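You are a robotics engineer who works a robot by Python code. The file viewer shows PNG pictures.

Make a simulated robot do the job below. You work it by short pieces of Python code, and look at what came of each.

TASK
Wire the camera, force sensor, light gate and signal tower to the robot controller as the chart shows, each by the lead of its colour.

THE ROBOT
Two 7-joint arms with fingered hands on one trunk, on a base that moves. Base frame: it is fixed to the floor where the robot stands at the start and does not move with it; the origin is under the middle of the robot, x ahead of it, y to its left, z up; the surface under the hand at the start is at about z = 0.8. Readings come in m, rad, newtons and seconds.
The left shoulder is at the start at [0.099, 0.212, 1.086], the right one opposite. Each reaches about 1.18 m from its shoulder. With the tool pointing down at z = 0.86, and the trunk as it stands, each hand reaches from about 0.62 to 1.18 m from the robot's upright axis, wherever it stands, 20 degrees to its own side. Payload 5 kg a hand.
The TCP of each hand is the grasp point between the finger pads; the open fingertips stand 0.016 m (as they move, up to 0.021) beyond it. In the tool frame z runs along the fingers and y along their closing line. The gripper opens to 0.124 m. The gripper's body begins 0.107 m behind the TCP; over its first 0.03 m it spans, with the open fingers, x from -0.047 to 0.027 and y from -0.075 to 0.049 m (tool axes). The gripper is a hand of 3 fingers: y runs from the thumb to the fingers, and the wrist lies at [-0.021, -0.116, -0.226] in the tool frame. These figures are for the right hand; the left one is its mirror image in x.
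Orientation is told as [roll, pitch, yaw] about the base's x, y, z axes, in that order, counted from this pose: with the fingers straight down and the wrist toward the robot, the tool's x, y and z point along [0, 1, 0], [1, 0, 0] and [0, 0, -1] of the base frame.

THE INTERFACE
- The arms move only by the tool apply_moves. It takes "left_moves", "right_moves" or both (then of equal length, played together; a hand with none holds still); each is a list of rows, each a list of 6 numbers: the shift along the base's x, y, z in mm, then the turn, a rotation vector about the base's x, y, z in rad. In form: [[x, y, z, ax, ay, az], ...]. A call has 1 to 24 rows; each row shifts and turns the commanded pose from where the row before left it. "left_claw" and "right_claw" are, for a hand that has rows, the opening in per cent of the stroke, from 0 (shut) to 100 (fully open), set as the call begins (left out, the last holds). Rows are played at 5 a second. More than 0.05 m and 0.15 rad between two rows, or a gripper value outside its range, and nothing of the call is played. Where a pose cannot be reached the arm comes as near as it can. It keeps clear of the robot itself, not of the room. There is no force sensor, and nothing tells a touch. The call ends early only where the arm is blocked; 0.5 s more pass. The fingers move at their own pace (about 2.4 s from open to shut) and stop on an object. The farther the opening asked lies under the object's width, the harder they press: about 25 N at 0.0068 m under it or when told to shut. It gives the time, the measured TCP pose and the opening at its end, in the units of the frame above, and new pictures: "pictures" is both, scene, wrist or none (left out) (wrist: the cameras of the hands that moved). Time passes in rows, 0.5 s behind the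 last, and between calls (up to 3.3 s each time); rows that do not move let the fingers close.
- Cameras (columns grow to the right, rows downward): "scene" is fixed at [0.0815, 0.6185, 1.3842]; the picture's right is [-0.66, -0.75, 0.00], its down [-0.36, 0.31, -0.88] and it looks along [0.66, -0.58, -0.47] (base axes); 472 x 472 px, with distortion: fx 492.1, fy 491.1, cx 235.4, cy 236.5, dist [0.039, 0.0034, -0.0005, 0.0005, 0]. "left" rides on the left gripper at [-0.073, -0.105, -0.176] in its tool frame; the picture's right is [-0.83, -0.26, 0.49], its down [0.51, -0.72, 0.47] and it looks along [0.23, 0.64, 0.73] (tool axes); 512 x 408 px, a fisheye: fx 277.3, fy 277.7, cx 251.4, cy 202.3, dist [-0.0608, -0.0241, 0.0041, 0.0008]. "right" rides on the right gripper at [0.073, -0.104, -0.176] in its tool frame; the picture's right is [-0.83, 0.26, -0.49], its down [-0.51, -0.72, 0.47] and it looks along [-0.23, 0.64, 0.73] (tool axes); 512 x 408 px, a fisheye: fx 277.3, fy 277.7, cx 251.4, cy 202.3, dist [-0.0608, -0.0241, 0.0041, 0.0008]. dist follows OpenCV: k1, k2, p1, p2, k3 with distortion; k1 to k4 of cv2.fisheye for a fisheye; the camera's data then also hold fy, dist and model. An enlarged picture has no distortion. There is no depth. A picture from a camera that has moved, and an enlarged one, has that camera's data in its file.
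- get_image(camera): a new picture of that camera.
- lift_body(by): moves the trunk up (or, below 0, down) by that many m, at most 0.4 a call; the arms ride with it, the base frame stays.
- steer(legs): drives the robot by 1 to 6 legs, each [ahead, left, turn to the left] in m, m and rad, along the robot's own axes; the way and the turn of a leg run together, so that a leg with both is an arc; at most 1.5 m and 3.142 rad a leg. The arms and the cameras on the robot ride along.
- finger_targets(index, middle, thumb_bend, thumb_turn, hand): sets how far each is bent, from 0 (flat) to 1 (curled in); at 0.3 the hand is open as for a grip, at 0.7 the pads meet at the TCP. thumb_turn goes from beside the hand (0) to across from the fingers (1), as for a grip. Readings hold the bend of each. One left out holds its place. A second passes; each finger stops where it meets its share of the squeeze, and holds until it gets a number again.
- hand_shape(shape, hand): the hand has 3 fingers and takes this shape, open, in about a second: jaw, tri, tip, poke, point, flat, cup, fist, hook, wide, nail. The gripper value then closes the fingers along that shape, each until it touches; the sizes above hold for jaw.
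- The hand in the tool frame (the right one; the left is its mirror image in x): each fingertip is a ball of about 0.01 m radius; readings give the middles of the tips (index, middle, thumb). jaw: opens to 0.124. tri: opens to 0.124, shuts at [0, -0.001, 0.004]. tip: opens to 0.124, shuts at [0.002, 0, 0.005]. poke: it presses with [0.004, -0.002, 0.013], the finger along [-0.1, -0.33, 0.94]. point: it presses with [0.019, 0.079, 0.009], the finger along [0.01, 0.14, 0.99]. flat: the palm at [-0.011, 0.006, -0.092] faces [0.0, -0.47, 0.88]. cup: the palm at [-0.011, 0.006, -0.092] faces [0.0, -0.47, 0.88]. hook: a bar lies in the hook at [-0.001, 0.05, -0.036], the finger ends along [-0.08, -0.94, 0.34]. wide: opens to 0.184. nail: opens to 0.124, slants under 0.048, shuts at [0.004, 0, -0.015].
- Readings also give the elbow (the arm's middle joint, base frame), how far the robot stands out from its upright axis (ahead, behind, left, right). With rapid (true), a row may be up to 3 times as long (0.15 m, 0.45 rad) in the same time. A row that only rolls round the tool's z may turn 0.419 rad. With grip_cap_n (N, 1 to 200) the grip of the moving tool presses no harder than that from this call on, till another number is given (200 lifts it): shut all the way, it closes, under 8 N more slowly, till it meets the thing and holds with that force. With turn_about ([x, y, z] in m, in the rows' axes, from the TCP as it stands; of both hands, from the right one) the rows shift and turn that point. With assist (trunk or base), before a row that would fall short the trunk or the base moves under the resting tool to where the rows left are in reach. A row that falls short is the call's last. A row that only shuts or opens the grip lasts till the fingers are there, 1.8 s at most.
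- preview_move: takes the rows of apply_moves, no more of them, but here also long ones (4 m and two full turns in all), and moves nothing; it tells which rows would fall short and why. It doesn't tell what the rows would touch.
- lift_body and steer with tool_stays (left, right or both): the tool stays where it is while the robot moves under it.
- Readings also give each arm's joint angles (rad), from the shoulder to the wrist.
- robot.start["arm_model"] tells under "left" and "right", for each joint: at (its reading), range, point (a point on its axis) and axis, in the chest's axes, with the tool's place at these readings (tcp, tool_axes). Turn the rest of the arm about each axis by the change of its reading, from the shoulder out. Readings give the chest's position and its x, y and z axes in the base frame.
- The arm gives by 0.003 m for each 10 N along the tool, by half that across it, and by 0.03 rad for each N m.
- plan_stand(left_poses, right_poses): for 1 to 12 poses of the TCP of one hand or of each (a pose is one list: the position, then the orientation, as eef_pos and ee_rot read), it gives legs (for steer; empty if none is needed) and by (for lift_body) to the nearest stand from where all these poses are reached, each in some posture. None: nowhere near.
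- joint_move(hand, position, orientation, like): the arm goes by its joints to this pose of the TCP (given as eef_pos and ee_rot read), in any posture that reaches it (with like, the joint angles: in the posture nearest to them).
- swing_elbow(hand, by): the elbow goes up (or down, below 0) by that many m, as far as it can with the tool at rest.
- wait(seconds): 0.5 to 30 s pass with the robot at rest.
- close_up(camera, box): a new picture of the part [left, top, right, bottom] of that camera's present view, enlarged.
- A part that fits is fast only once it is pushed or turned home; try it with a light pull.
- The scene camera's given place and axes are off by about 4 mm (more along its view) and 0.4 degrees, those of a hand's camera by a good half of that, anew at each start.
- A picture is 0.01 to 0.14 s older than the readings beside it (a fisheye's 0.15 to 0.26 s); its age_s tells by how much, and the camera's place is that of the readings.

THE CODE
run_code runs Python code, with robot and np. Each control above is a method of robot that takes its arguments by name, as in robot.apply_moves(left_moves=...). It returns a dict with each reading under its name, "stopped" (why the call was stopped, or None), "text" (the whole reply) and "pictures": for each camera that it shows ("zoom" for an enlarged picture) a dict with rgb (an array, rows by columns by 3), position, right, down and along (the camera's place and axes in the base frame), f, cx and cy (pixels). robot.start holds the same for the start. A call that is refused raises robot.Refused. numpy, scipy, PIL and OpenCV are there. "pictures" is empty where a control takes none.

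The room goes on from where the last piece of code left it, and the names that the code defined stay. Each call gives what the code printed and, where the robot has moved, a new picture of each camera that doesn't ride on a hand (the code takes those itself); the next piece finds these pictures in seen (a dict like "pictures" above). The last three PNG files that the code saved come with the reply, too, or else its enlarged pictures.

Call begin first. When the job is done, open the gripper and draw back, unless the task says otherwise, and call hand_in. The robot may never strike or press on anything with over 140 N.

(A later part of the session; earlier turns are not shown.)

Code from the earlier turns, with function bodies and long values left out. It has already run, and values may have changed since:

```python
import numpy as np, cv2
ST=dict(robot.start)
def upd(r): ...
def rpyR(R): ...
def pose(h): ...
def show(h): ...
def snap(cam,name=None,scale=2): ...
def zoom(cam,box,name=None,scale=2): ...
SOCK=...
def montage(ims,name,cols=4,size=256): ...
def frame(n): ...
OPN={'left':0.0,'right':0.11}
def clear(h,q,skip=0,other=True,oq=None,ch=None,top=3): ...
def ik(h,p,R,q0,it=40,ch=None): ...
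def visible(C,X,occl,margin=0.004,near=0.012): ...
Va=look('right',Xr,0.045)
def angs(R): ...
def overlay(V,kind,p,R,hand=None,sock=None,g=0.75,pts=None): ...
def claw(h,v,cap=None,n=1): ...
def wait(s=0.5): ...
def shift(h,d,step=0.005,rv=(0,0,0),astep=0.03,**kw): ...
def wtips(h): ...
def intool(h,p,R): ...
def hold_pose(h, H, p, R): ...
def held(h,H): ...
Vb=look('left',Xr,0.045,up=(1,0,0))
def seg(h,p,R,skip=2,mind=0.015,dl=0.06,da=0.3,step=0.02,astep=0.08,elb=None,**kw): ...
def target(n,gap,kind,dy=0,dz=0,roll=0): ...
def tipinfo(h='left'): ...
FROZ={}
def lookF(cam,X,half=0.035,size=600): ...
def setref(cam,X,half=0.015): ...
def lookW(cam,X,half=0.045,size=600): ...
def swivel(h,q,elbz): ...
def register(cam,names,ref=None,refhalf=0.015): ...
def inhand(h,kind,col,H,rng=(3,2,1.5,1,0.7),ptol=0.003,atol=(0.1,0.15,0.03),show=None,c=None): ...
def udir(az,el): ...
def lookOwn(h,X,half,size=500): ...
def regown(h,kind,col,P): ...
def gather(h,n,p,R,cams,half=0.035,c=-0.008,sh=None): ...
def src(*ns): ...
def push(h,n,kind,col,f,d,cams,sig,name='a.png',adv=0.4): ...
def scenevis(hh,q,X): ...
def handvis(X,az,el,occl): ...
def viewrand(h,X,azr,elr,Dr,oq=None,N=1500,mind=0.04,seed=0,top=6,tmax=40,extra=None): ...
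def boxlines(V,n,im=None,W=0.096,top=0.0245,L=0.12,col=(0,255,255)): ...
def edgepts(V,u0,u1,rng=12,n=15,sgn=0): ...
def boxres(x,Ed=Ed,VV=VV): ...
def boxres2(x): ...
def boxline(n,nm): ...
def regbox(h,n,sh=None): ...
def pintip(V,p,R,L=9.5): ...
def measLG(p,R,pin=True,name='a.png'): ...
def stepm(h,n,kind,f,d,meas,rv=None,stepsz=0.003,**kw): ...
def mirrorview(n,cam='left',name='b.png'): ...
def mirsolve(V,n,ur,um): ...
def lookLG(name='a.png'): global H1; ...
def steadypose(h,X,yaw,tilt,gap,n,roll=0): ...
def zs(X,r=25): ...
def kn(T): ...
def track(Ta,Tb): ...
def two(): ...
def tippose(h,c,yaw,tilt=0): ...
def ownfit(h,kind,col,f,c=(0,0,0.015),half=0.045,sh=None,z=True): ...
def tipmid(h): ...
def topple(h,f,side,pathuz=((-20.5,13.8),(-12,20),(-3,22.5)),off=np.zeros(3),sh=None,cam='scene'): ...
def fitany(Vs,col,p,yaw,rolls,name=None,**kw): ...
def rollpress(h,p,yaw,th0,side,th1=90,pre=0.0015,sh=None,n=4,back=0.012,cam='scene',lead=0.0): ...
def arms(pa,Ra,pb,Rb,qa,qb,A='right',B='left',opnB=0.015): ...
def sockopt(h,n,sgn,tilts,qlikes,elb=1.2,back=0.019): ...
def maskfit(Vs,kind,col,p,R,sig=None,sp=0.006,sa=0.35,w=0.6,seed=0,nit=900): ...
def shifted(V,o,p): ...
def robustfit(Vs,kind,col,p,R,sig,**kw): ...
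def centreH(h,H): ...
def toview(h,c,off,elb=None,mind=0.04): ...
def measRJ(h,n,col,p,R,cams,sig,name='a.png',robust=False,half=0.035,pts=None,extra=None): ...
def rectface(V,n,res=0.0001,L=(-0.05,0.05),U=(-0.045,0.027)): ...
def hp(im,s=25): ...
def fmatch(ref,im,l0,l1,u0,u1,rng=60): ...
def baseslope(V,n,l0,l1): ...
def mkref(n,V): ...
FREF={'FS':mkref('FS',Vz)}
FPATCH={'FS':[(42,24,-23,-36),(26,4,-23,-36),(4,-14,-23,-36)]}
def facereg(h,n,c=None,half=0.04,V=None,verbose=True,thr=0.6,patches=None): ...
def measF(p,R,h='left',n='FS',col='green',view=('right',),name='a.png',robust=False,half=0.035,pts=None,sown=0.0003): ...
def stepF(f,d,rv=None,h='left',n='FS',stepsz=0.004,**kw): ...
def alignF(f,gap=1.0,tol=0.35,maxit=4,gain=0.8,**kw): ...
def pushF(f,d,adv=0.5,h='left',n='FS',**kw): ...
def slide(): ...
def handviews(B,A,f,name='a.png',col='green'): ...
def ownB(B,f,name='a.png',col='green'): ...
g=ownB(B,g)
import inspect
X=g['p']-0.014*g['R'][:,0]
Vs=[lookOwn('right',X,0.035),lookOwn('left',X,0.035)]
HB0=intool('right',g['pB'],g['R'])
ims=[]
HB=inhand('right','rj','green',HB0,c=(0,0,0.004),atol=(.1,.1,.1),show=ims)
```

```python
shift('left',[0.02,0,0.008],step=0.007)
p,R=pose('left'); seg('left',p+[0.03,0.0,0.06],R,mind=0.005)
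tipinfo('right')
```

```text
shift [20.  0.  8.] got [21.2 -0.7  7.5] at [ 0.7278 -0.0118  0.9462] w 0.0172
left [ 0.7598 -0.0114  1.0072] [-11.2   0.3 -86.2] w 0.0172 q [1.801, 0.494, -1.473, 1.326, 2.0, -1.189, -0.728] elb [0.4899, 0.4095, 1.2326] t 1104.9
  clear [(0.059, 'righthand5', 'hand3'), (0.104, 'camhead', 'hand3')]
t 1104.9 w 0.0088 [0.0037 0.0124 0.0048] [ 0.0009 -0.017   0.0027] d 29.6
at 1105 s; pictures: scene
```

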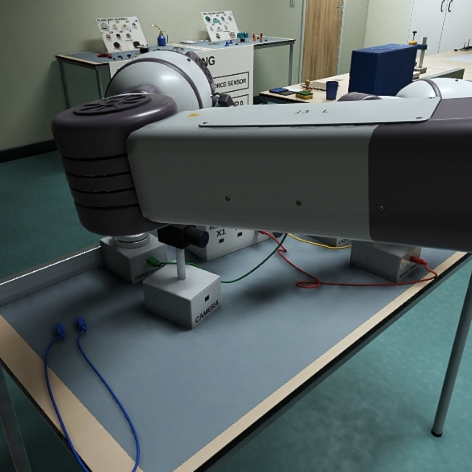

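```python
ims=[]; HB=inhand('right','rj','green',HB,c=(0,0,0.004),atol=(.1,.1,.1),show=ims)
pT,RT=target('X1',0.001,'rj'); tB,QB=hold_pose('right',HB,pT,RT)
print(tB,np.degrees(rpyR(QB)).round(1)); show('right')
for seed in [ST['right_joint angles'],[1.74,0.55,-1.76,1.4,1.63,-0.45,-0.86]]:
    q,er=ik('right',tB,QB,np.array(seed)); print(q.round(2),er,clear('right',q,0,False,top=4))
qX1=q
print(FPATCH if 'FPATCH' in globals() else None, list(FREF))
```

```text
inhand [-19.1   0.4  13.8] tilt 14.6 yaw -2.3 pinch in plug [-23.1  -3.7   4.3] ax [-0.03  1.    0.03]
[ 0.8344 -0.0127  0.853 ] [-14.7  -1.2  88.3]
right [ 0.6759 -0.0105  0.9533] [-18.2  -6.5  89.2] w 0.0088 q [1.473, 0.775, -1.258, 1.922, 1.368, -0.843, -0.611] elb [0.3849, -0.5218, 1.1356] t 1104.9
[ 1.5   0.5  -1.29  1.3   1.56 -0.9  -1.01] 1.591150655804333e-05 [(0.001, 'tower', 'fore4'), (0.018, 'ctrl', 'hand15'), (0.038, 'table', 'hand0'), (0.051, 'red3', 'hand3')]
[ 1.74  0.52 -1.72  1.3   1.89 -0.67 -1.06] 3.2377541855512083e-06 [(0.018, 'ctrl', 'hand15'), (0.038, 'table', 'hand0'), (0.04, 'tower', 'fore4'), (0.051, 'red3', 'hand3')]
{'FS': [(42, 24, -23, -36), (42, 32, -23, -36)]} ['FS']
at 1105 s; pictures: 2059_zoom.png
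```

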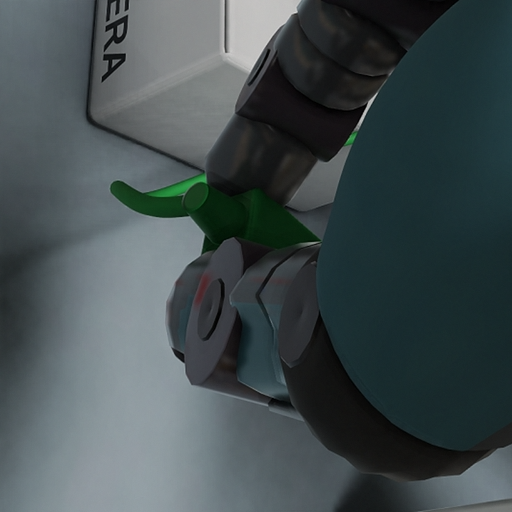

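```python
p,R=held('right',HB)
W=lookW('left',p-0.015*R[:,0],0.04,600)
montage([ims[0],overlay(W,'rj',p,R) if False else W['rgb']],'a.png',2,600); tipinfo('right')
```

```text
t 1104.9 w 0.0088 [0.0037 0.0124 0.0048] [ 0.0009 -0.017   0.0027] d 29.6
at 1105 s; pictures: a.png
```

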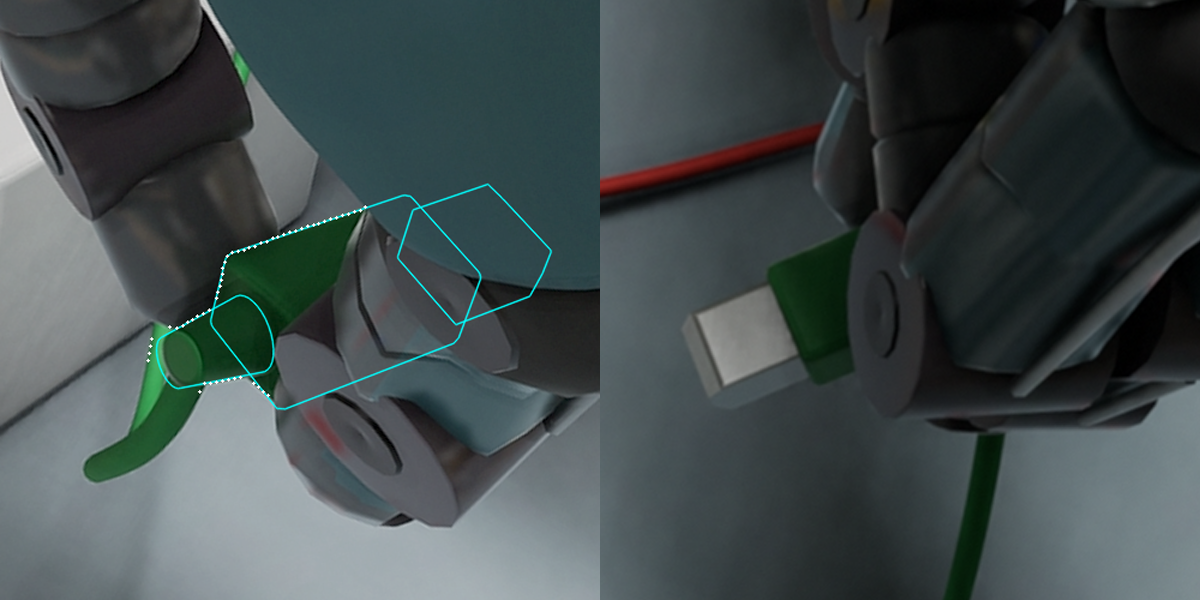

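```python
H1=(np.array([-0.018,0.0006,0.0125]),HB0[1]); p,R=held('right',HB0)
Vs=[lookOwn('right',p-0.018*R[:,0],0.03,600),lookW('left',p-0.005*R[:,0],0.03,600)]
g=robustfit(Vs,'rj','green',p,R,[0.0002,0.002],sp=0.003,sa=0.1)
HB=intool('right',g['p'],g['R']); w=wtips('right'); print(HB[0], np.degrees(np.arctan2(HB[1][2,0],abs(HB[1][0,0]))), (g['R'].T@((w[0]+w[2])/2-g['p'])*1000).round(1), angs(g['R']))
montage(g['ims'],'a.png',2,600)
```

```text
maskfit [ 0.6959 -0.0073  0.9446] [ 3.2 -1.7 -0.8] [[-0.1, -0.0], [-3.2, -2.0]] 5.8
fit [ 0.6968 -0.0083  0.9446] [ 4.3 -5.6  3.3] n [53, 31] med 0.05 offs [[0.0, -0.0], [1.2, 1.1]] bias [ 0.05 -0.01]
[-0.017   0.0015  0.015 ] 24.341406362699153 [-22.4  -2.2   2.2] [ 4.3 -5.6  3.3]
at 1105 s; pictures: a.png
```

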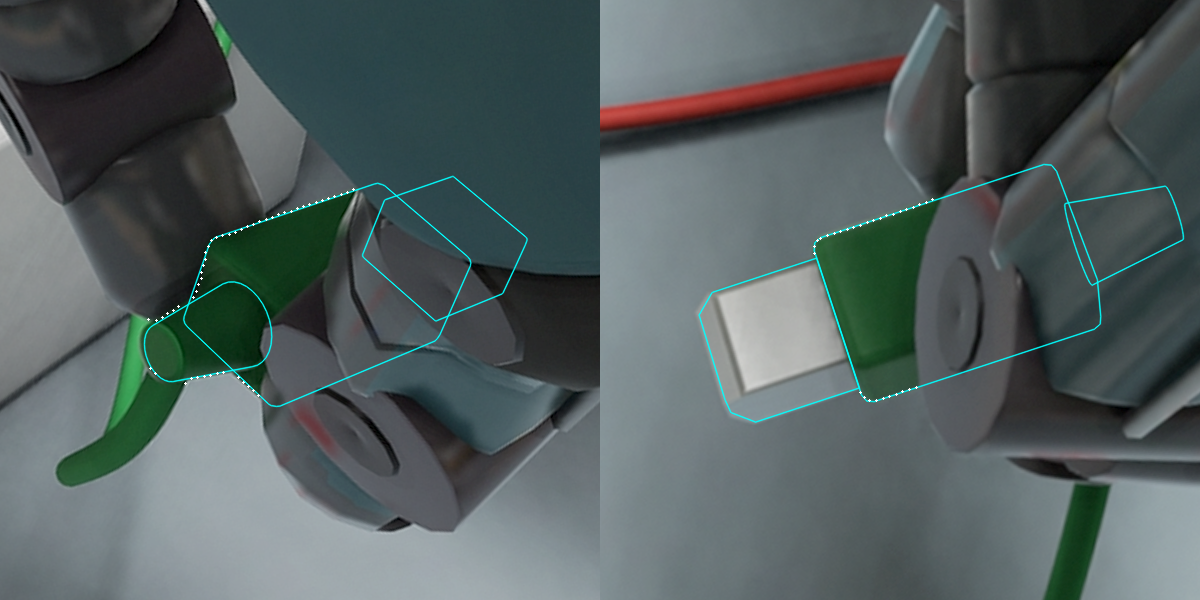

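```python
tB,QB=hold_pose('right',HB,pT,RT); print(tB,np.degrees(rpyR(QB)).round(1))
q,er=ik('right',tB,QB,np.array(ST['right_joint angles']))
for e in (1.15,1.2,1.24,1.28):
    q2=swivel('right',q,e); print(e,q2.round(2),clear('right',q2,0,False,top=3))
qX1=swivel('right',q,1.23)
print(OPN)
Xv=np.array(SOCK['X1'])+frame('X1')@[-0.008,0,0]
cands=viewrand('left',Xv,(95,104),(15,35),(0.2,0.36),oq=qX1,tmax=40,extra=lambda q,C: visible(C,Xv)>0 if False else True)
```

```text
[ 0.8347 -0.0116  0.8512] [-24.1  -3.7  81.6]
1.15 [ 1.59  0.58 -1.53  1.46  1.37 -0.57 -0.7 ] [(0.002, 'tower', 'fore4'), (0.017, 'ctrl', 'hand0'), (0.036, 'table', 'hand1')]
1.2 [ 1.74  0.58 -1.76  1.46  1.47 -0.45 -0.66] [(0.017, 'ctrl', 'hand0'), (0.02, 'tower', 'fore5'), (0.036, 'table', 'hand1')]
1.24 [ 1.85  0.55 -1.93  1.46  1.56 -0.34 -0.65] [(0.017, 'ctrl', 'hand0'), (0.032, 'tower', 'fore5'), (0.036, 'table', 'hand1')]
1.28 [ 1.96  0.51 -2.11  1.46  1.7  -0.23 -0.67] [(0.017, 'ctrl', 'hand0'), (0.036, 'table', 'hand1'), (0.045, 'tower', 'fore5')]
{'left': 0, 'right': 0.018}
1.93 az 96 el 27 D 0.31 [0.909 0.059 0.969] [  44.  -27. -123.] (0.044, 'camhead', 'hand13') [ 1.47  0.44 -0.98  0.85  2.33 -1.26 -2.21]
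1.94 az 96 el 27 D 0.31 [0.911 0.063 0.968] [  44.  -28. -123.] (0.044, 'camhead', 'hand9') [ 1.47  0.43 -0.97  0.83  2.34 -1.26 -2.21]
1.94 az 95 el 22 D 0.30 [0.975 0.101 0.988] [  63.  -26. -112.] (0.044, 'camhead', 'hand13') [ 1.31  0.48 -0.77  0.99  2.32 -0.89 -2.41]
1.94 az 97 el 19 D 0.30 [0.919 0.078 0.978] [  47.  -48. -120.] (0.043, 'camhead', 'hand9') [ 1.4   0.37 -0.81  0.68  2.52 -1.34 -2.21]
1.95 az 101 el 19 D 0.30 [0.92  0.086 0.986] [  35.  -61. -107.] (0.042, 'camhead', 'hand13') [ 1.34  0.37 -0.75  0.69  2.61 -1.29 -2.04]
1.96 az 96 el 21 D 0.32 [0.959 0.113 0.992] [  54.  -39. -112.] (0.061, 'camhead', 'hand13') [ 1.35  0.46 -0.76  0.86  2.44 -1.08 -2.27]
at 1105 s; pictures: none, as the robot has not moved
```

```python
claw('left',5)
c=cands[3]; toview('left',c,[0,0,0.05],mind=0.035); wait(1.0)
L1=snap('left'); sh=register('left',['X1']); 
V=lookF('left',np.array(SOCK['X1'])+[0,-0.02,0],0.07,700)
montage([V['rgb'],sh[0],L1['rgb']],'a.png',3,600); tipinfo('right')
```

```text
err 0.0001 [ 1.41  0.42 -0.81  0.79  2.53 -1.29 -2.12] worst (0.037, 'camhead', 'hand13') range [ 0.757  -0.0143  1.0062] [0.9193 0.0782 1.0386]
left [0.9193 0.0763 1.0286] [  46.8  -47.8 -120.2] w 0.0064 q [1.395, 0.398, -0.731, 0.785, 2.452, -1.314, -2.101] elb [0.4516, 0.3766, 1.0776] t 1108.5
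left [0.9201 0.0799 0.9791] [  46.5  -47.7 -119.6] w 0.0064 q [1.377, 0.36, -0.74, 0.674, 2.457, -1.356, -2.189] elb [0.4558, 0.3564, 1.0711] t 1109.6
  clear [(0.043, 'fsdisc', 'hand3'), (0.045, 'camhead', 'hand9')]
 reg left X1 [-1.01  2.65] score 0.75
t 1111.1 w 0.0088 [0.0037 0.0124 0.0048] [ 0.0026 -0.017   0.0027] d 29.5
at 1111 s; pictures: scene, a.png
```

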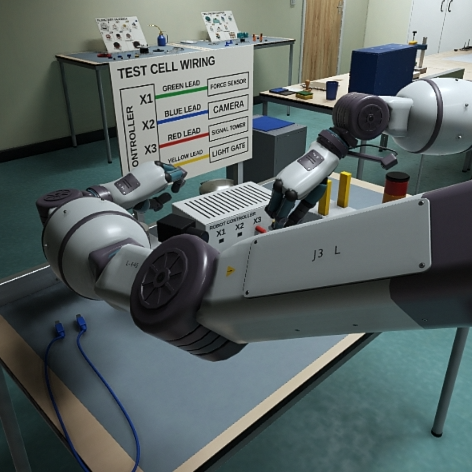

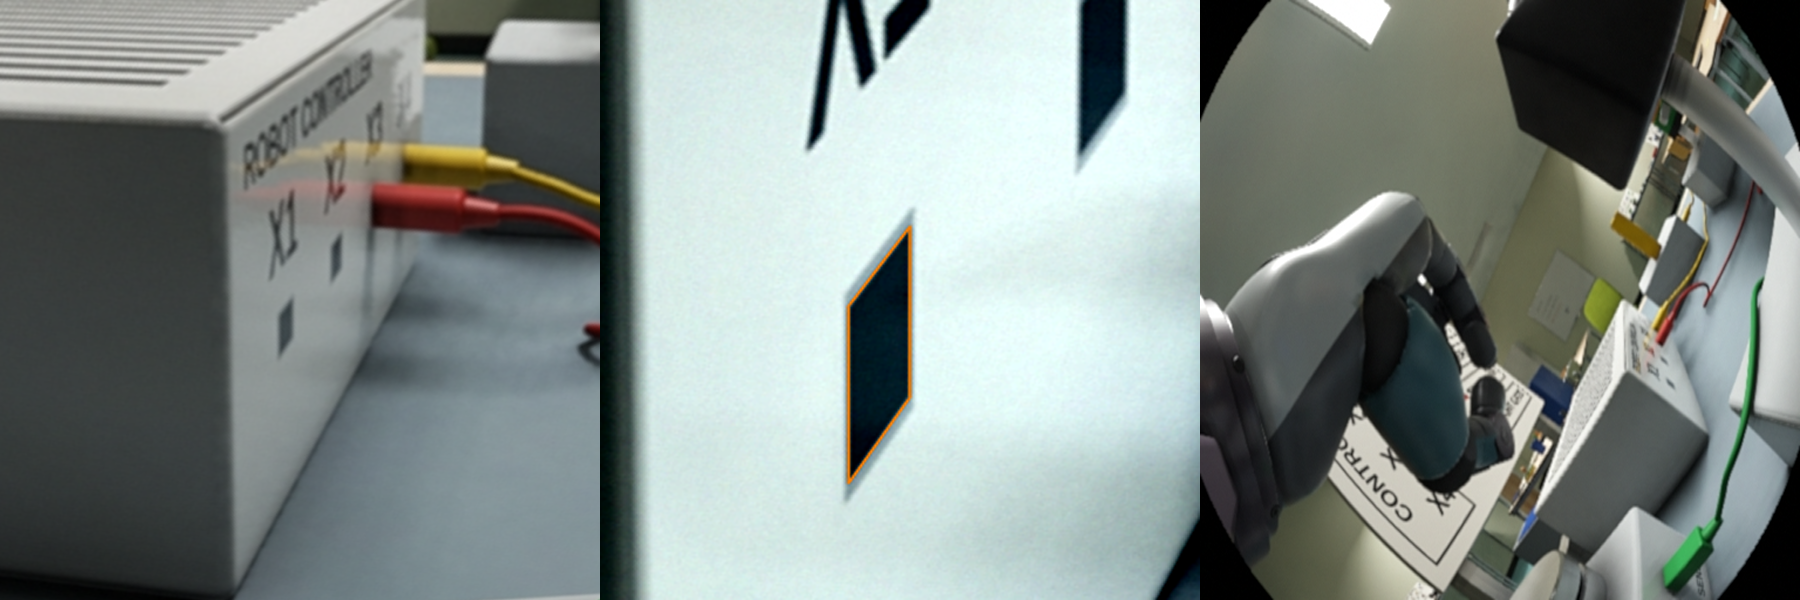

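```python
F=frame('X1'); S=np.array(SOCK['X1'])
setref('left',S+F@[0,0.03,0.045],0.015)
sh=register('scene',['X1','X2'],ref=S+F@[0,0.025,0.045])
Vsc=lookW('scene',S+F@[0,-0.01,0.01],0.06,700)
montage([FROZ['left']['ref'][2],sh[0],sh[1],sh[2],Vsc['rgb'],rectface(Vsc,'X1')],'a.png',3,500)
```

```text
 reg scene X1 [0.03 0.09] score 1.06
 reg scene X2 [0.15 0.11] score 1.05
at 1111 s; pictures: a.png
```

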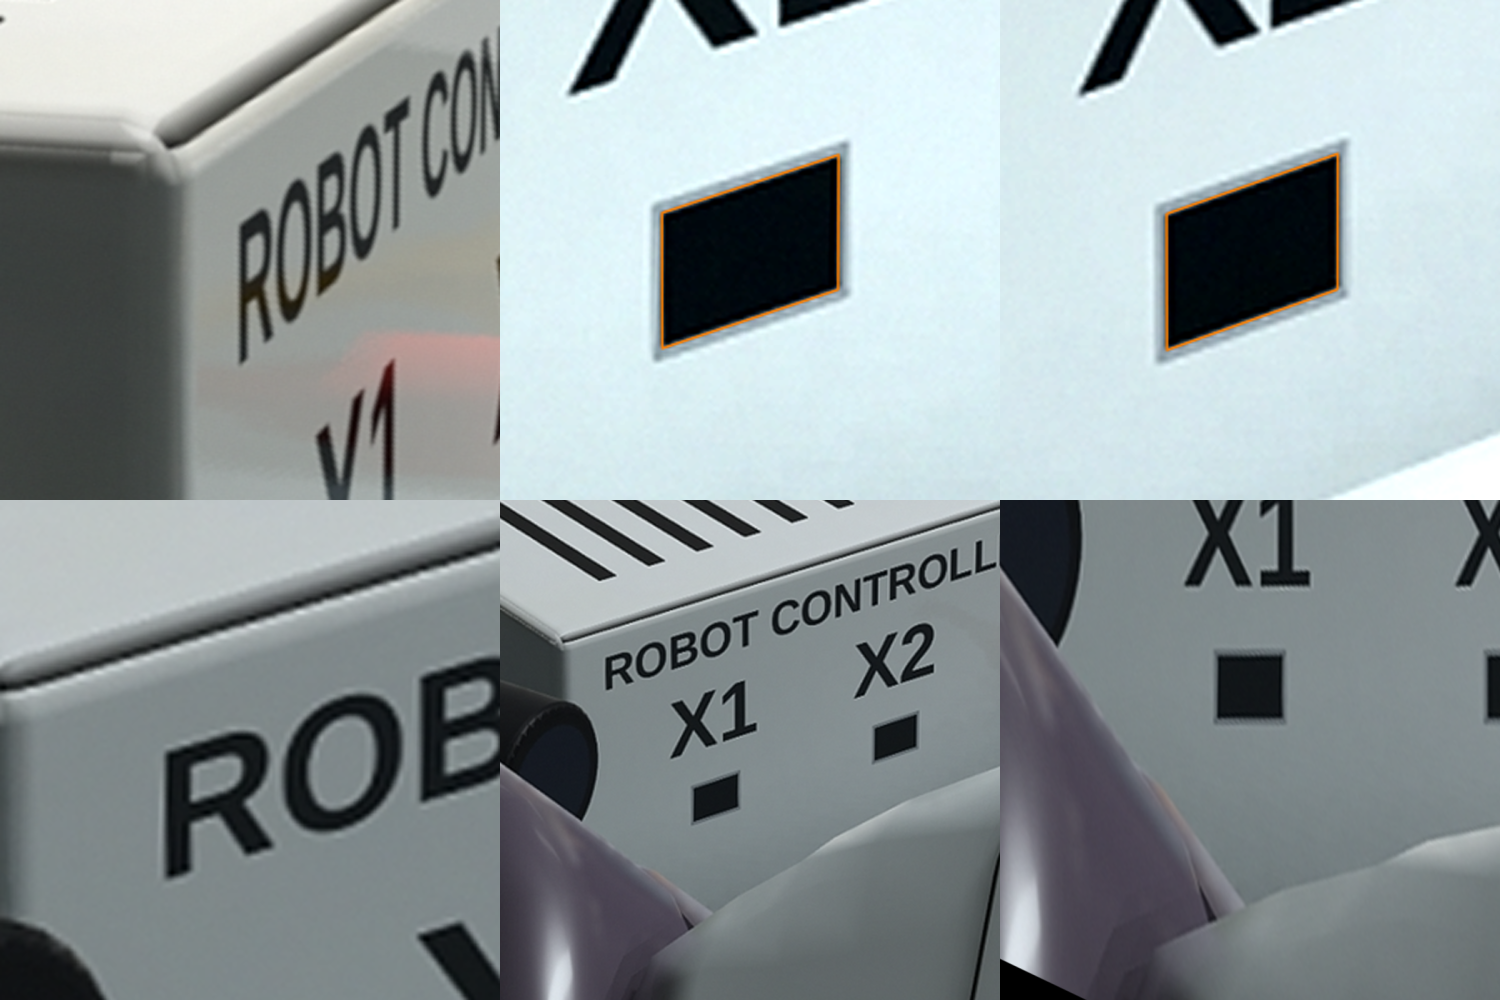

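```python
Vsc2=lookW('scene',np.array(SOCK['X2'])+F@[0,0,0.005],0.06,700)
FREF['X1']=mkref('X1',Vsc); FREF['X2']=mkref('X2',Vsc2)
p1,R1_=target('X1',0.022,'rj'); t1,Q1=hold_pose('right',HB,p1,R1_)
p0,Q0=pose('right')
upd(robot.swing_elbow(hand='right',by=0.08)); show('right')
seg('right',np.r_[t1[:2]-[0.04,0],0.93],Q1,elb=1.23,step=0.012); tipinfo('right')
seg('right',t1+[-0.01,0,0.01],Q1,elb=1.23,step=0.012); tipinfo('right')
seg('right',t1,Q1,elb=1.23,step=0.006); wait(0.5)
p,R=held('right',HB)
Va=lookF('left',p,0.045); Vb=lookF('scene',p,0.045); Vc=lookOwn('right',p,0.07,600)
montage([overlay(V,'rj',p,R) for V in (Va,Vb,Vc)],'a.png',3,600)
```

```text
ref [-0.07 -0.09] 1.06
ref [ 0.09 -0.01] 1.10
right [ 0.6758 -0.0105  0.9531] [-18.2  -6.6  89.2] w 0.0088 q [1.717, 0.801, -1.581, 1.918, 1.456, -0.649, -0.569] elb [0.4051, -0.5269, 1.217] t 1112.5
right [ 0.7744 -0.009   0.9298] [-23.8  -3.8  81.4] w 0.0091 q [1.714, 0.691, -1.587, 1.728, 1.25, -0.63, -0.435] elb [0.4381, -0.4866, 1.2041] t 1115.4
  clear [(0.064, 'tower', 'fore5'), (0.091, 'camhead', 'hand4')]
t 1115.4 w 0.0091 [0.0037 0.0124 0.0048] [ 0.0013 -0.0173  0.003 ] d 29.9
HALT at 2 2 (np.float64(5.525421802091054e-06), (0.009, 'tower', 'fore5'), [(0.009, 'tower', 'fore5'), (0.052, 'ctrl', 'hand5'), (0.063, 'red3', 'hand3')]) [ 1.65  0.63 -1.62  1.57  1.29 -0.54 -0.56]
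right [ 0.7884 -0.0088  0.8959] [-23.9  -3.8  81.5] w 0.0091 q [1.684, 0.661, -1.611, 1.655, 1.265, -0.579, -0.485] elb [0.4428, -0.4733, 1.1913] t 1116.7
Traceback (most recent call last):
  File "code242", line 7, in <module>
    seg('right',t1+[-0.01,0,0.01],Q1,elb=1.23,step=0.012); tipinfo('right')
    ~~~^^^^^^^^^^^^^^^^^^^^^^^^^^^^^^^^^^^^^^^^^^^^^^^^^^
  File "code44", line 8, in seg
    print('HALT at',i,n,res[0],q.round(2)); show(h); raise RuntimeError('unsafe')
                                                     ^^^^^^^^^^^^^^^^^^^^^^^^^^^^
RuntimeError: unsafe
at 1117 s; pictures: scene, 2082_zoom.png
```

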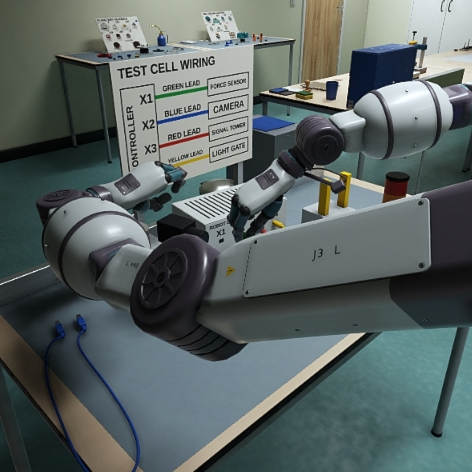

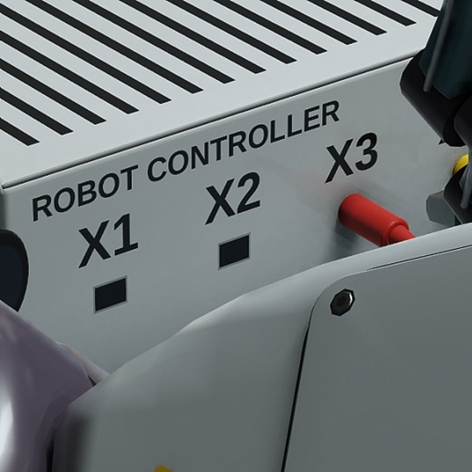

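```python
upd(robot.swing_elbow(hand='right',by=0.065)); show('right')
seg('right',t1+[-0.005,0,0.005],Q1,step=0.012); tipinfo('right')
seg('right',t1,Q1,step=0.006); wait(0.5)
p,R=held('right',HB)
Va=lookF('left',p,0.045); Vb=lookF('scene',p,0.045); Vc=lookOwn('right',p,0.07,600)
montage([overlay(V,'rj',p,R) for V in (Va,Vb,Vc)],'a.png',3,600)
```

```text
right [ 0.7885 -0.0088  0.8957] [-24.   -3.8  81.5] w 0.0091 q [1.868, 0.639, -1.862, 1.656, 1.316, -0.431, -0.394] elb [0.4588, -0.4708, 1.2514] t 1117.9
right [ 0.8107 -0.0118  0.8557] [-23.9  -3.8  81.6] w 0.0091 q [1.812, 0.599, -1.862, 1.553, 1.389, -0.389, -0.508] elb [0.4664, -0.4546, 1.2254] t 1119.1
  clear [(0.023, 'tower', 'fore5'), (0.045, 'ctrl', 'hand5')]
t 1119.1 w 0.0091 [0.0037 0.0124 0.0048] [ 0.0015 -0.0163  0.0026] d 28.9
right [ 0.8126 -0.0088  0.8512] [-24.4  -3.5  82. ] w 0.0091 q [1.817, 0.585, -1.883, 1.538, 1.4, -0.375, -0.524] elb [0.4682, -0.4452, 1.2263] t 1119.8
  clear [(0.021, 'tower', 'fore5'), (0.044, 'ctrl', 'hand5')]
at 1120 s; pictures: scene, a.png
```

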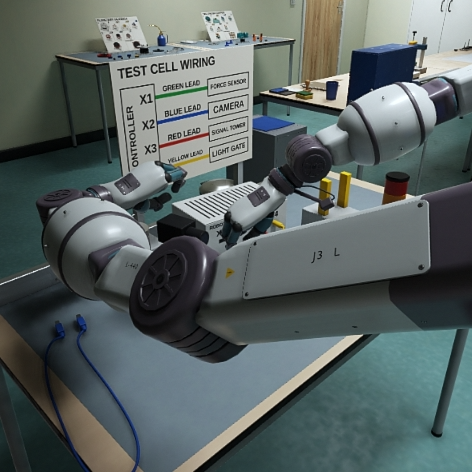

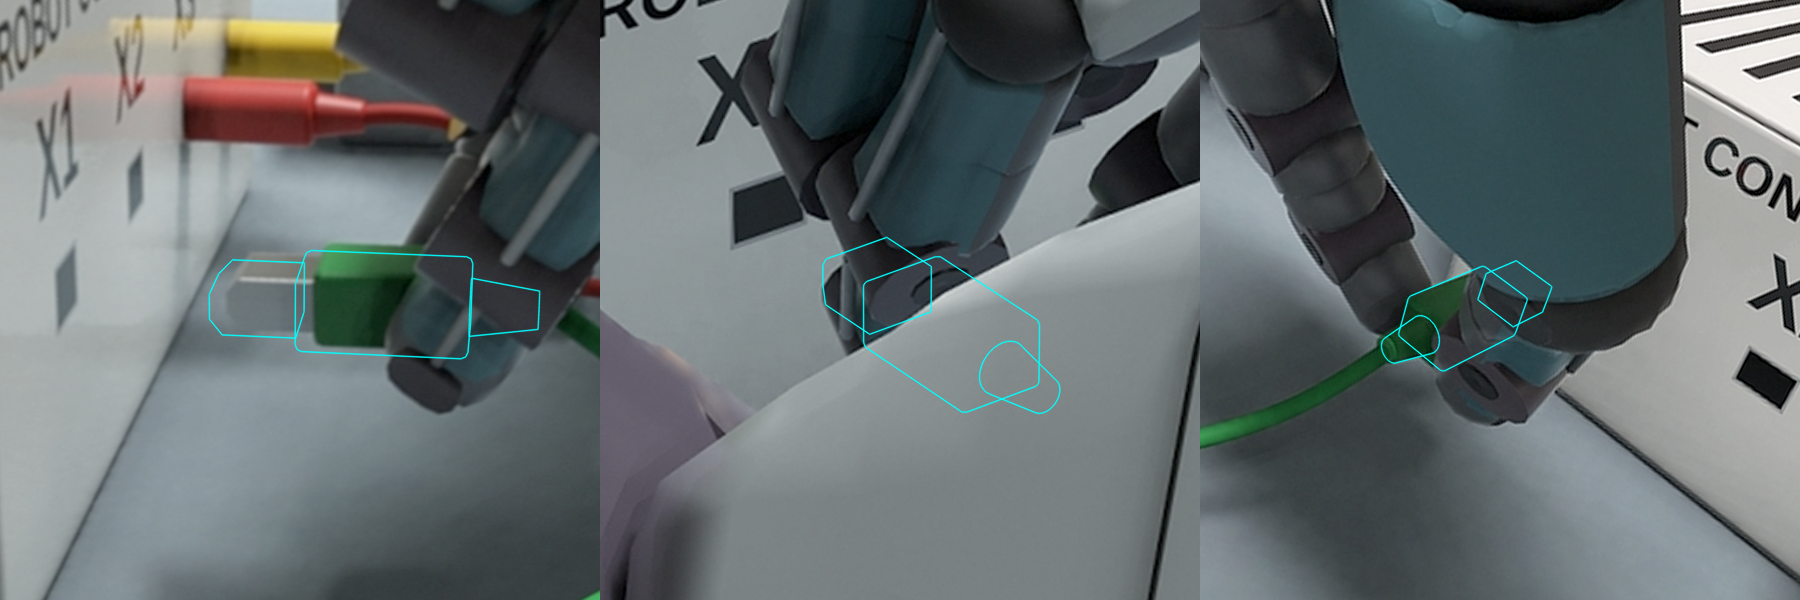

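```python
FPATCH['X2']=[(12,-12,26,-8),(9,-9,7,-7)]
_facereg0=facereg
FALIAS={'X1':'X2'}
def facereg(h,n,**kw): return _facereg0(h,FALIAS.get(n,n),**kw)
KW=dict(h='right',n='X1',col='green',view=('left',))
f=measF(p,R,robust=True,**KW)
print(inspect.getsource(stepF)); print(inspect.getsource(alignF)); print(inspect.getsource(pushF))
```

```text
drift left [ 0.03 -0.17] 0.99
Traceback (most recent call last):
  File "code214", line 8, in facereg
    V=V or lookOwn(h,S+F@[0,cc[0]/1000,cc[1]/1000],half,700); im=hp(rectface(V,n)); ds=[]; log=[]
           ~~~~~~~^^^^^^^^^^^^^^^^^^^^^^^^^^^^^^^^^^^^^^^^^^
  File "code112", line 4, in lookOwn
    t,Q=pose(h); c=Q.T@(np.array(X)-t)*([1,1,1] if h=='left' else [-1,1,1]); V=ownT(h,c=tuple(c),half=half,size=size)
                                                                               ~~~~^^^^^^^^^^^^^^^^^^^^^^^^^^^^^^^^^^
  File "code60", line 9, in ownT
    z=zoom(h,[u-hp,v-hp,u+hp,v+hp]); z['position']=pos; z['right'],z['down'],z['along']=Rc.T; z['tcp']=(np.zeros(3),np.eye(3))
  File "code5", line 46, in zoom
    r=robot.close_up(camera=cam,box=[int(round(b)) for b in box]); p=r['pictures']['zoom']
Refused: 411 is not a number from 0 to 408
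at 1120 s; pictures: 2096_zoom.png, 2097_zoom.png
```

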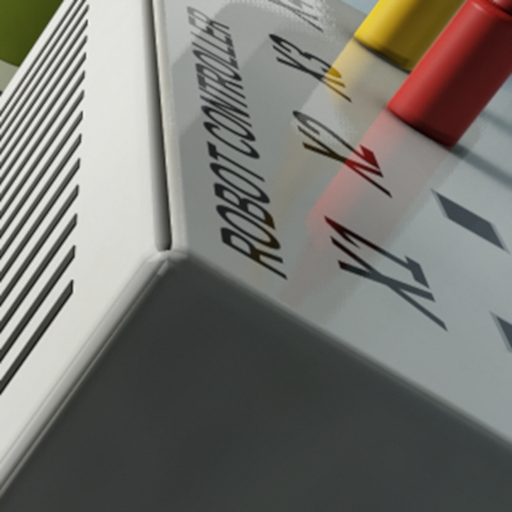

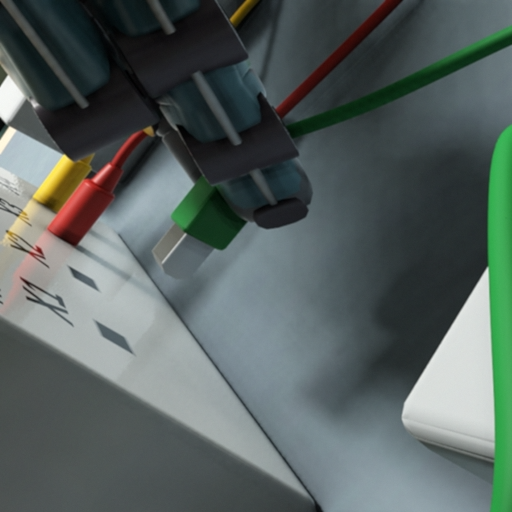

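```python
_zoom0=zoom
def zoom(cam,box):
    W_,H_=(472,472) if cam=='scene' else (512,408)
    l,t,r,b=box; w=min(r-l,H_); cx_,cy_=(l+r)/2,(t+b)/2
    cx_=np.clip(cx_,w/2,W_-w/2); cy_=np.clip(cy_,w/2,H_-w/2)
    if l>=0 and t>=0 and r<=W_ and b<=H_: return _zoom0(cam,box)
    return _zoom0(cam,[cx_-w/2,cy_-w/2,cx_+w/2,cy_+w/2])
def facereg(h,n,**kw):
    kw.setdefault('half',0.03); return _facereg0(h,FALIAS.get(n,n),**kw)
f=measF(p,R,robust=True,**KW)
```

```text
drift left [ 0.   -0.02] 1.00
 facereg [([0.8, 1.3], 0.97), ([1.0, 1.4], 0.99)] [-0.52 -0.96 -1.07]
maskfit [ 0.8319 -0.0103  0.8455] [-1.6  0.4  2.3] [[-0.0, -0.0], [-0.1, 0.1]] -6.0
fit [ 0.8316 -0.0124  0.8447] [-5.2 -0.8 -1.2] n [57, 57] med 0.07 offs [[0.0, 0.0], [0.2, -0.1]] bias [0.04 0.03]
tip rel socket [ahead,left,up] mm [-25.78  -1.64  -0.02] yaw,pitch,roll [-1.3 -0.8 -1.2]
at 1120 s; pictures: a.png
```

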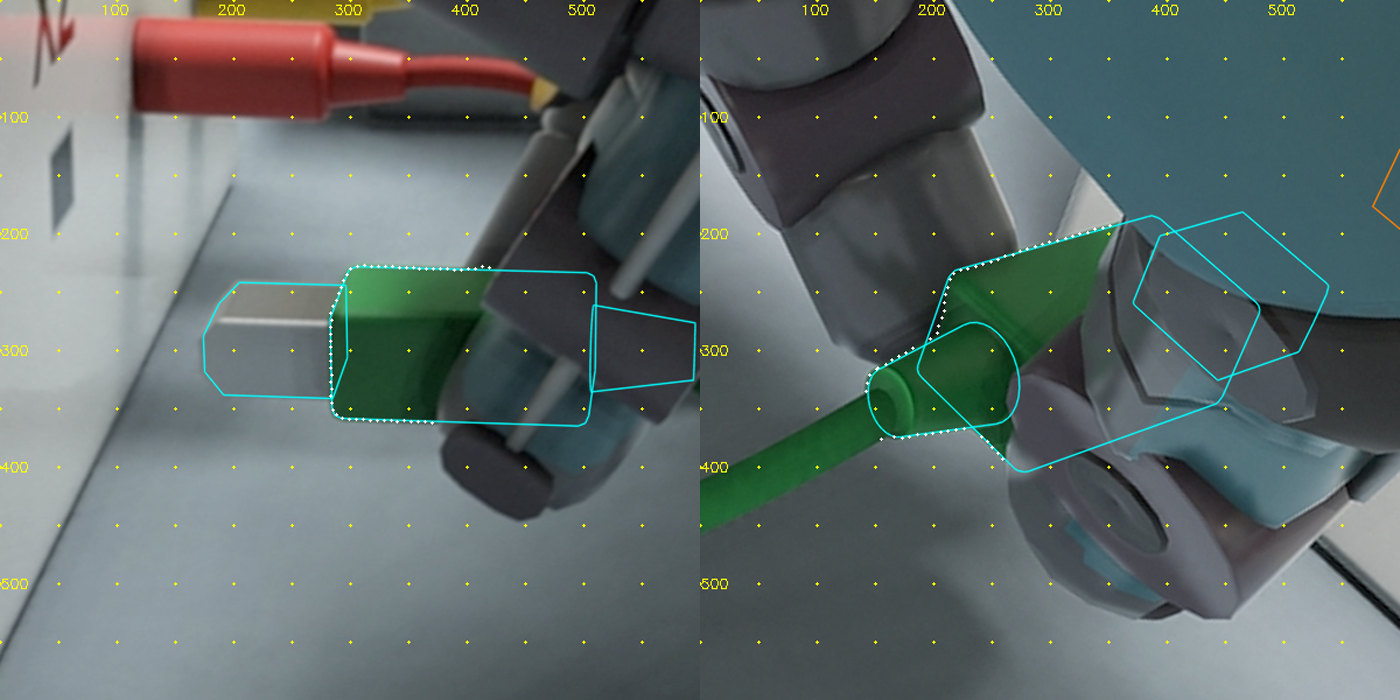

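```python
e,a=f['e'],f['a']
f=stepF(f,[-e[0]-7,-e[1],-e[2]],rv=-np.array(a)[::-1],**KW)
f=alignF(f,gap=1.2,**KW)
```

```text
drift left [-0.12  0.25] 0.98
 facereg [([0.4, 1.2], 0.97), ([0.7, 1.3], 0.99)] [-0.52 -0.64 -0.91]
fit [ 0.8499 -0.0129  0.846 ] [-4.8 -1.6 -0.7] n [54, 58] med 0.06 offs [[0.0, 0.0], [0.1, -0.1]] bias [0.04 0.06]
tip rel socket [ahead,left,up] mm [-7.55 -0.76  1.08] yaw,pitch,roll [-0.9 -1.6 -0.7]
   clear [(0.026, 'ctrl', 'hand5'), (0.026, 'tower', 'fore5')]
shift [ 6.4  0.2 -0.9] got [ 5.5  1.7 -1.7] at [ 0.8366 -0.0079  0.8509] w 0.0091
 drift left [ 0.11 -0.11] 0.99
 facereg [([2.2, -0.2], 0.98), ([2.4, -0.2], 0.99)] [ 0.31 -2.21 -0.14]
fit [ 0.8564 -0.0126  0.8448] [-4.9 -1.6 -0.7] n [54, 58] med 0.07 offs [[-0.0, 0.0], [0.0, -0.0]] bias [0.05 0.07]
tip rel socket [ahead,left,up] mm [-1.02 -0.05 -0.05] yaw,pitch,roll [-1.  -1.6 -0.7]
   clear [(0.02, 'ctrl', 'hand5'), (0.028, 'tower', 'fore5')]
at 1124 s; pictures: scene, a.png
```

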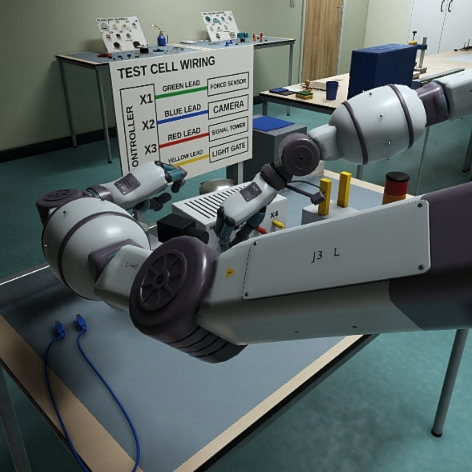

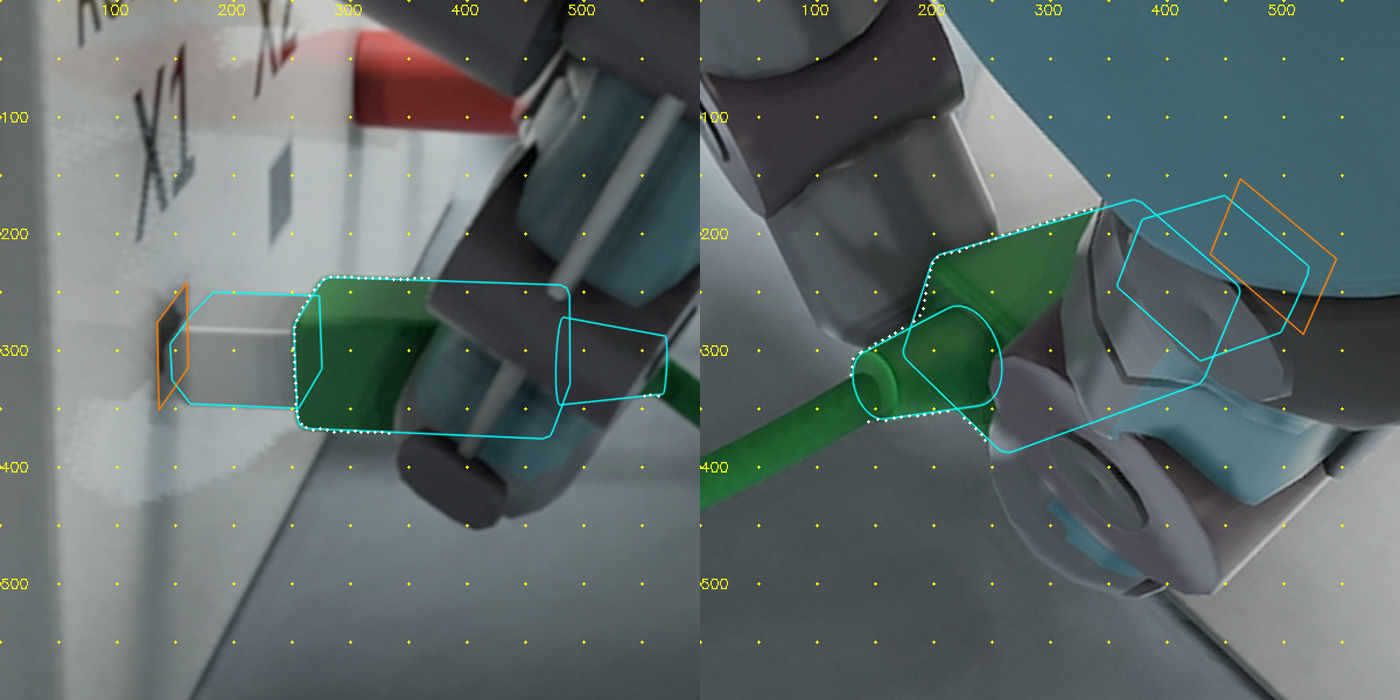

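```python
f=pushF(f,[3,0,0],adv=0.9,**KW)
if f['e'][0]>0.8: f=pushF(f,[3,0,0],adv=0.9,**KW)
```

```text
shift [ 3.  -0.2  0. ] got [ 3.7 -1.9  2. ] at [ 0.8403 -0.0098  0.8529] w 0.0091
 drift left [-0.1   0.11] 0.99
 facereg [([0.6, 2.3], 0.94), ([0.8, 2.4], 0.99)] [-1.02 -0.9  -1.62]
fit [ 0.8595 -0.0129  0.8449] [-5.1 -1.4  0.1] n [56, 58] med 0.06 offs [[-0.0, -0.0], [-0.0, 0.1]] bias [0.05 0.08]
tip rel socket [ahead,left,up] mm [ 2.04 -0.13  0.12] yaw,pitch,roll [-1.1 -1.4  0.1]
   pinch in plug [-20.4  -0.2   2.9] w 0.0091
shift [ 3.  -0.2  0. ] got [ 2.4  0.8 -2. ] at [ 0.8427 -0.009   0.8509] w 0.0091
 drift left [-0.19  0.2 ] 0.98
 facereg [([1.0, -0.2], 0.98), ([1.3, -0.2], 0.99)] [ 0.21 -1.09 -0.01]
fit [ 0.8613 -0.0135  0.845 ] [-6.5 -2.1  0.7] n [57, 57] med 0.04 offs [[0.0, 0.0], [0.2, -0.1]] bias [0.06 0.05]
tip rel socket [ahead,left,up] mm [ 3.83 -0.88 -0.01] yaw,pitch,roll [-2.5 -2.1  0.7]
   pinch in plug [-20.6   0.6   0.2] w 0.0091
at 1126 s; pictures: scene, a.png
```

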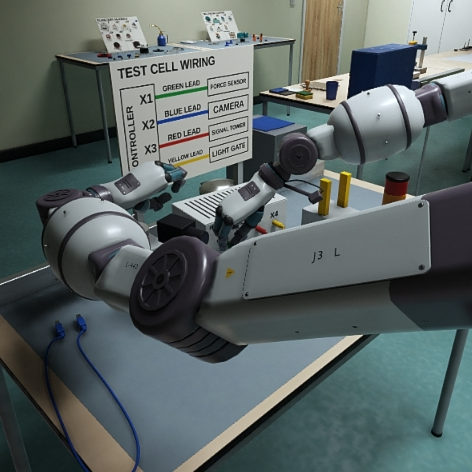

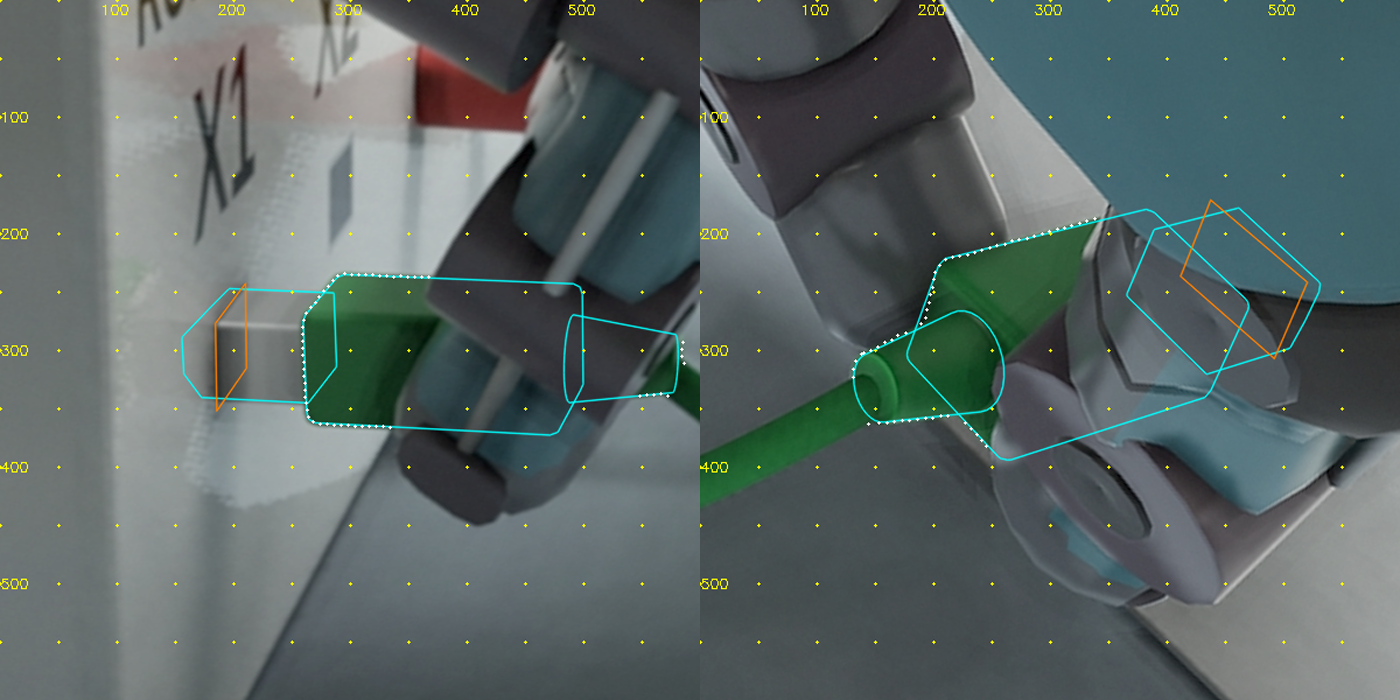

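```python
claw('right',0,cap=25)
f=pushF(f,[3,-0.5,0.3],adv=0.8,**KW)
f=pushF(f,[3,-0.3*(f['a'][0]<-1.5),0.3*(f['a'][1]<-1.5)],adv=0.6,**KW)
```

```text
shift [ 3.  -0.7  0.3] got [ 2.8 -0.6  1.5] at [ 0.8456 -0.0099  0.8523] w 0.0083
 drift left [-0.02  0.04] 0.92
 facereg [([0.7, 1.2], 0.97), ([1.0, 1.3], 0.99)] [-0.5  -0.94 -0.91]
fit [ 0.8638 -0.0137  0.8451] [-5.5 -2.2  0.4] n [56, 57] med 0.06 offs [[-0.0, 0.0], [0.1, 0.0]] bias [0.06 0.07]
tip rel socket [ahead,left,up] mm [ 6.37 -0.69  0.05] yaw,pitch,roll [-1.6 -2.2  0.4]
   pinch in plug [-20.4   0.4   1. ] w 0.0083
shift [ 3.  -0.5  0.3] got [0.6 0.6 0.8] at [ 0.8462 -0.0093  0.8531] w 0.0084
 drift left [-0.28  0.35] 0.88
 facereg [([1.6, 1.0], 0.98), ([1.9, 1.0], 0.99)] [-0.29 -1.78 -0.87]
fit [ 0.8645 -0.0135  0.8452] [-5.6 -2.5  0.6] n [56, 57] med 0.07 offs [[-0.0, 0.0], [0.0, 0.0]] bias [0.07 0.07]
tip rel socket [ahead,left,up] mm [ 7.12 -0.45  0.15] yaw,pitch,roll [-1.6 -2.5  0.6]
   pinch in plug [-20.6   0.8   1.5] w 0.0084
at 1130 s; pictures: scene, a.png
```

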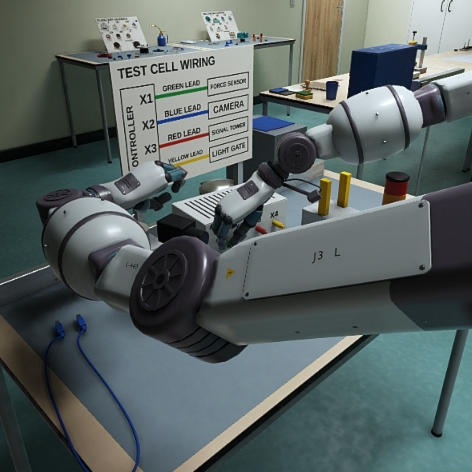

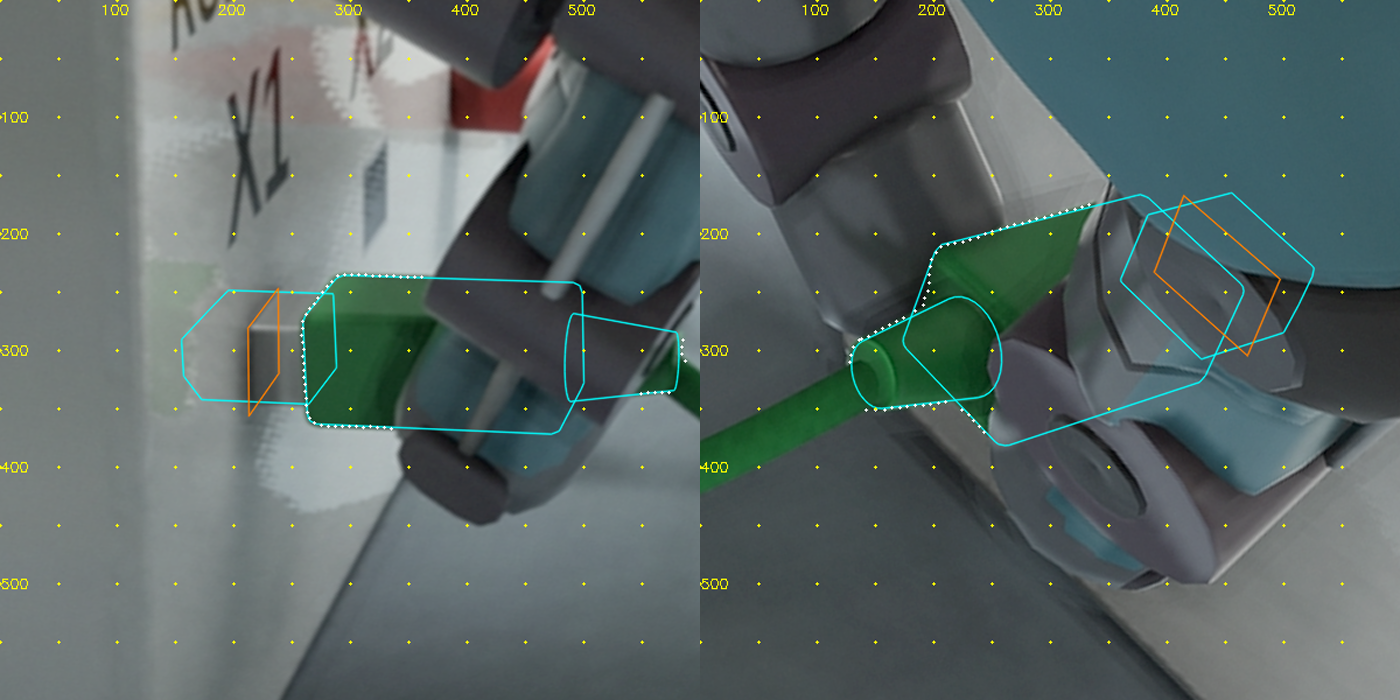

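```python
f=pushF(f,[3,-0.4,0.6],adv=0.4,**KW)
if f['e'][0]<12: f=pushF(f,[2.5,-0.4*(f['a'][0]<-1.5),0.5*(f['a'][1]<-1.5)],adv=0.6,**KW)
```

```text
shift [ 3.  -0.6  0.6] got [2.1 0.3 0. ] at [ 0.8483 -0.009   0.8531] w 0.0084
 drift left [-0.2  0.2] 0.84
 facereg [([1.7, 1.4], 0.96), ([1.9, 1.5], 0.99)] [-0.51 -1.88 -1.15]
fit [ 0.8651 -0.0137  0.8452] [-5.9 -2.9  0.4] n [58, 57] med 0.07 offs [[0.0, 0.0], [0.1, -0.0]] bias [0.07 0.05]
tip rel socket [ahead,left,up] mm [ 7.65 -0.77  0.05] yaw,pitch,roll [-2.  -2.9  0.4]
   pinch in plug [-19.1   1.4   1.4] w 0.0084
shift [ 2.5 -0.6  0.5] got [ 0.6 -0.7 -0.8] at [ 0.8489 -0.0097  0.8523] w 0.0085
 drift left [-0.19  0.14] 0.79
 facereg [([1.3, 0.3], 0.98), ([1.6, 0.3], 0.99)] [ 0.01 -1.42 -0.38]
fit [ 0.8659 -0.0138  0.8452] [-5.9 -2.6  0.5] n [58, 57] med 0.05 offs [[-0.0, -0.0], [0.0, 0.0]] bias [0.06 0.04]
tip rel socket [ahead,left,up] mm [ 8.52 -0.82  0.09] yaw,pitch,roll [-2.  -2.6  0.5]
   pinch in plug [-20.3   1.    0.2] w 0.0085
at 1132 s; pictures: scene, a.png
```

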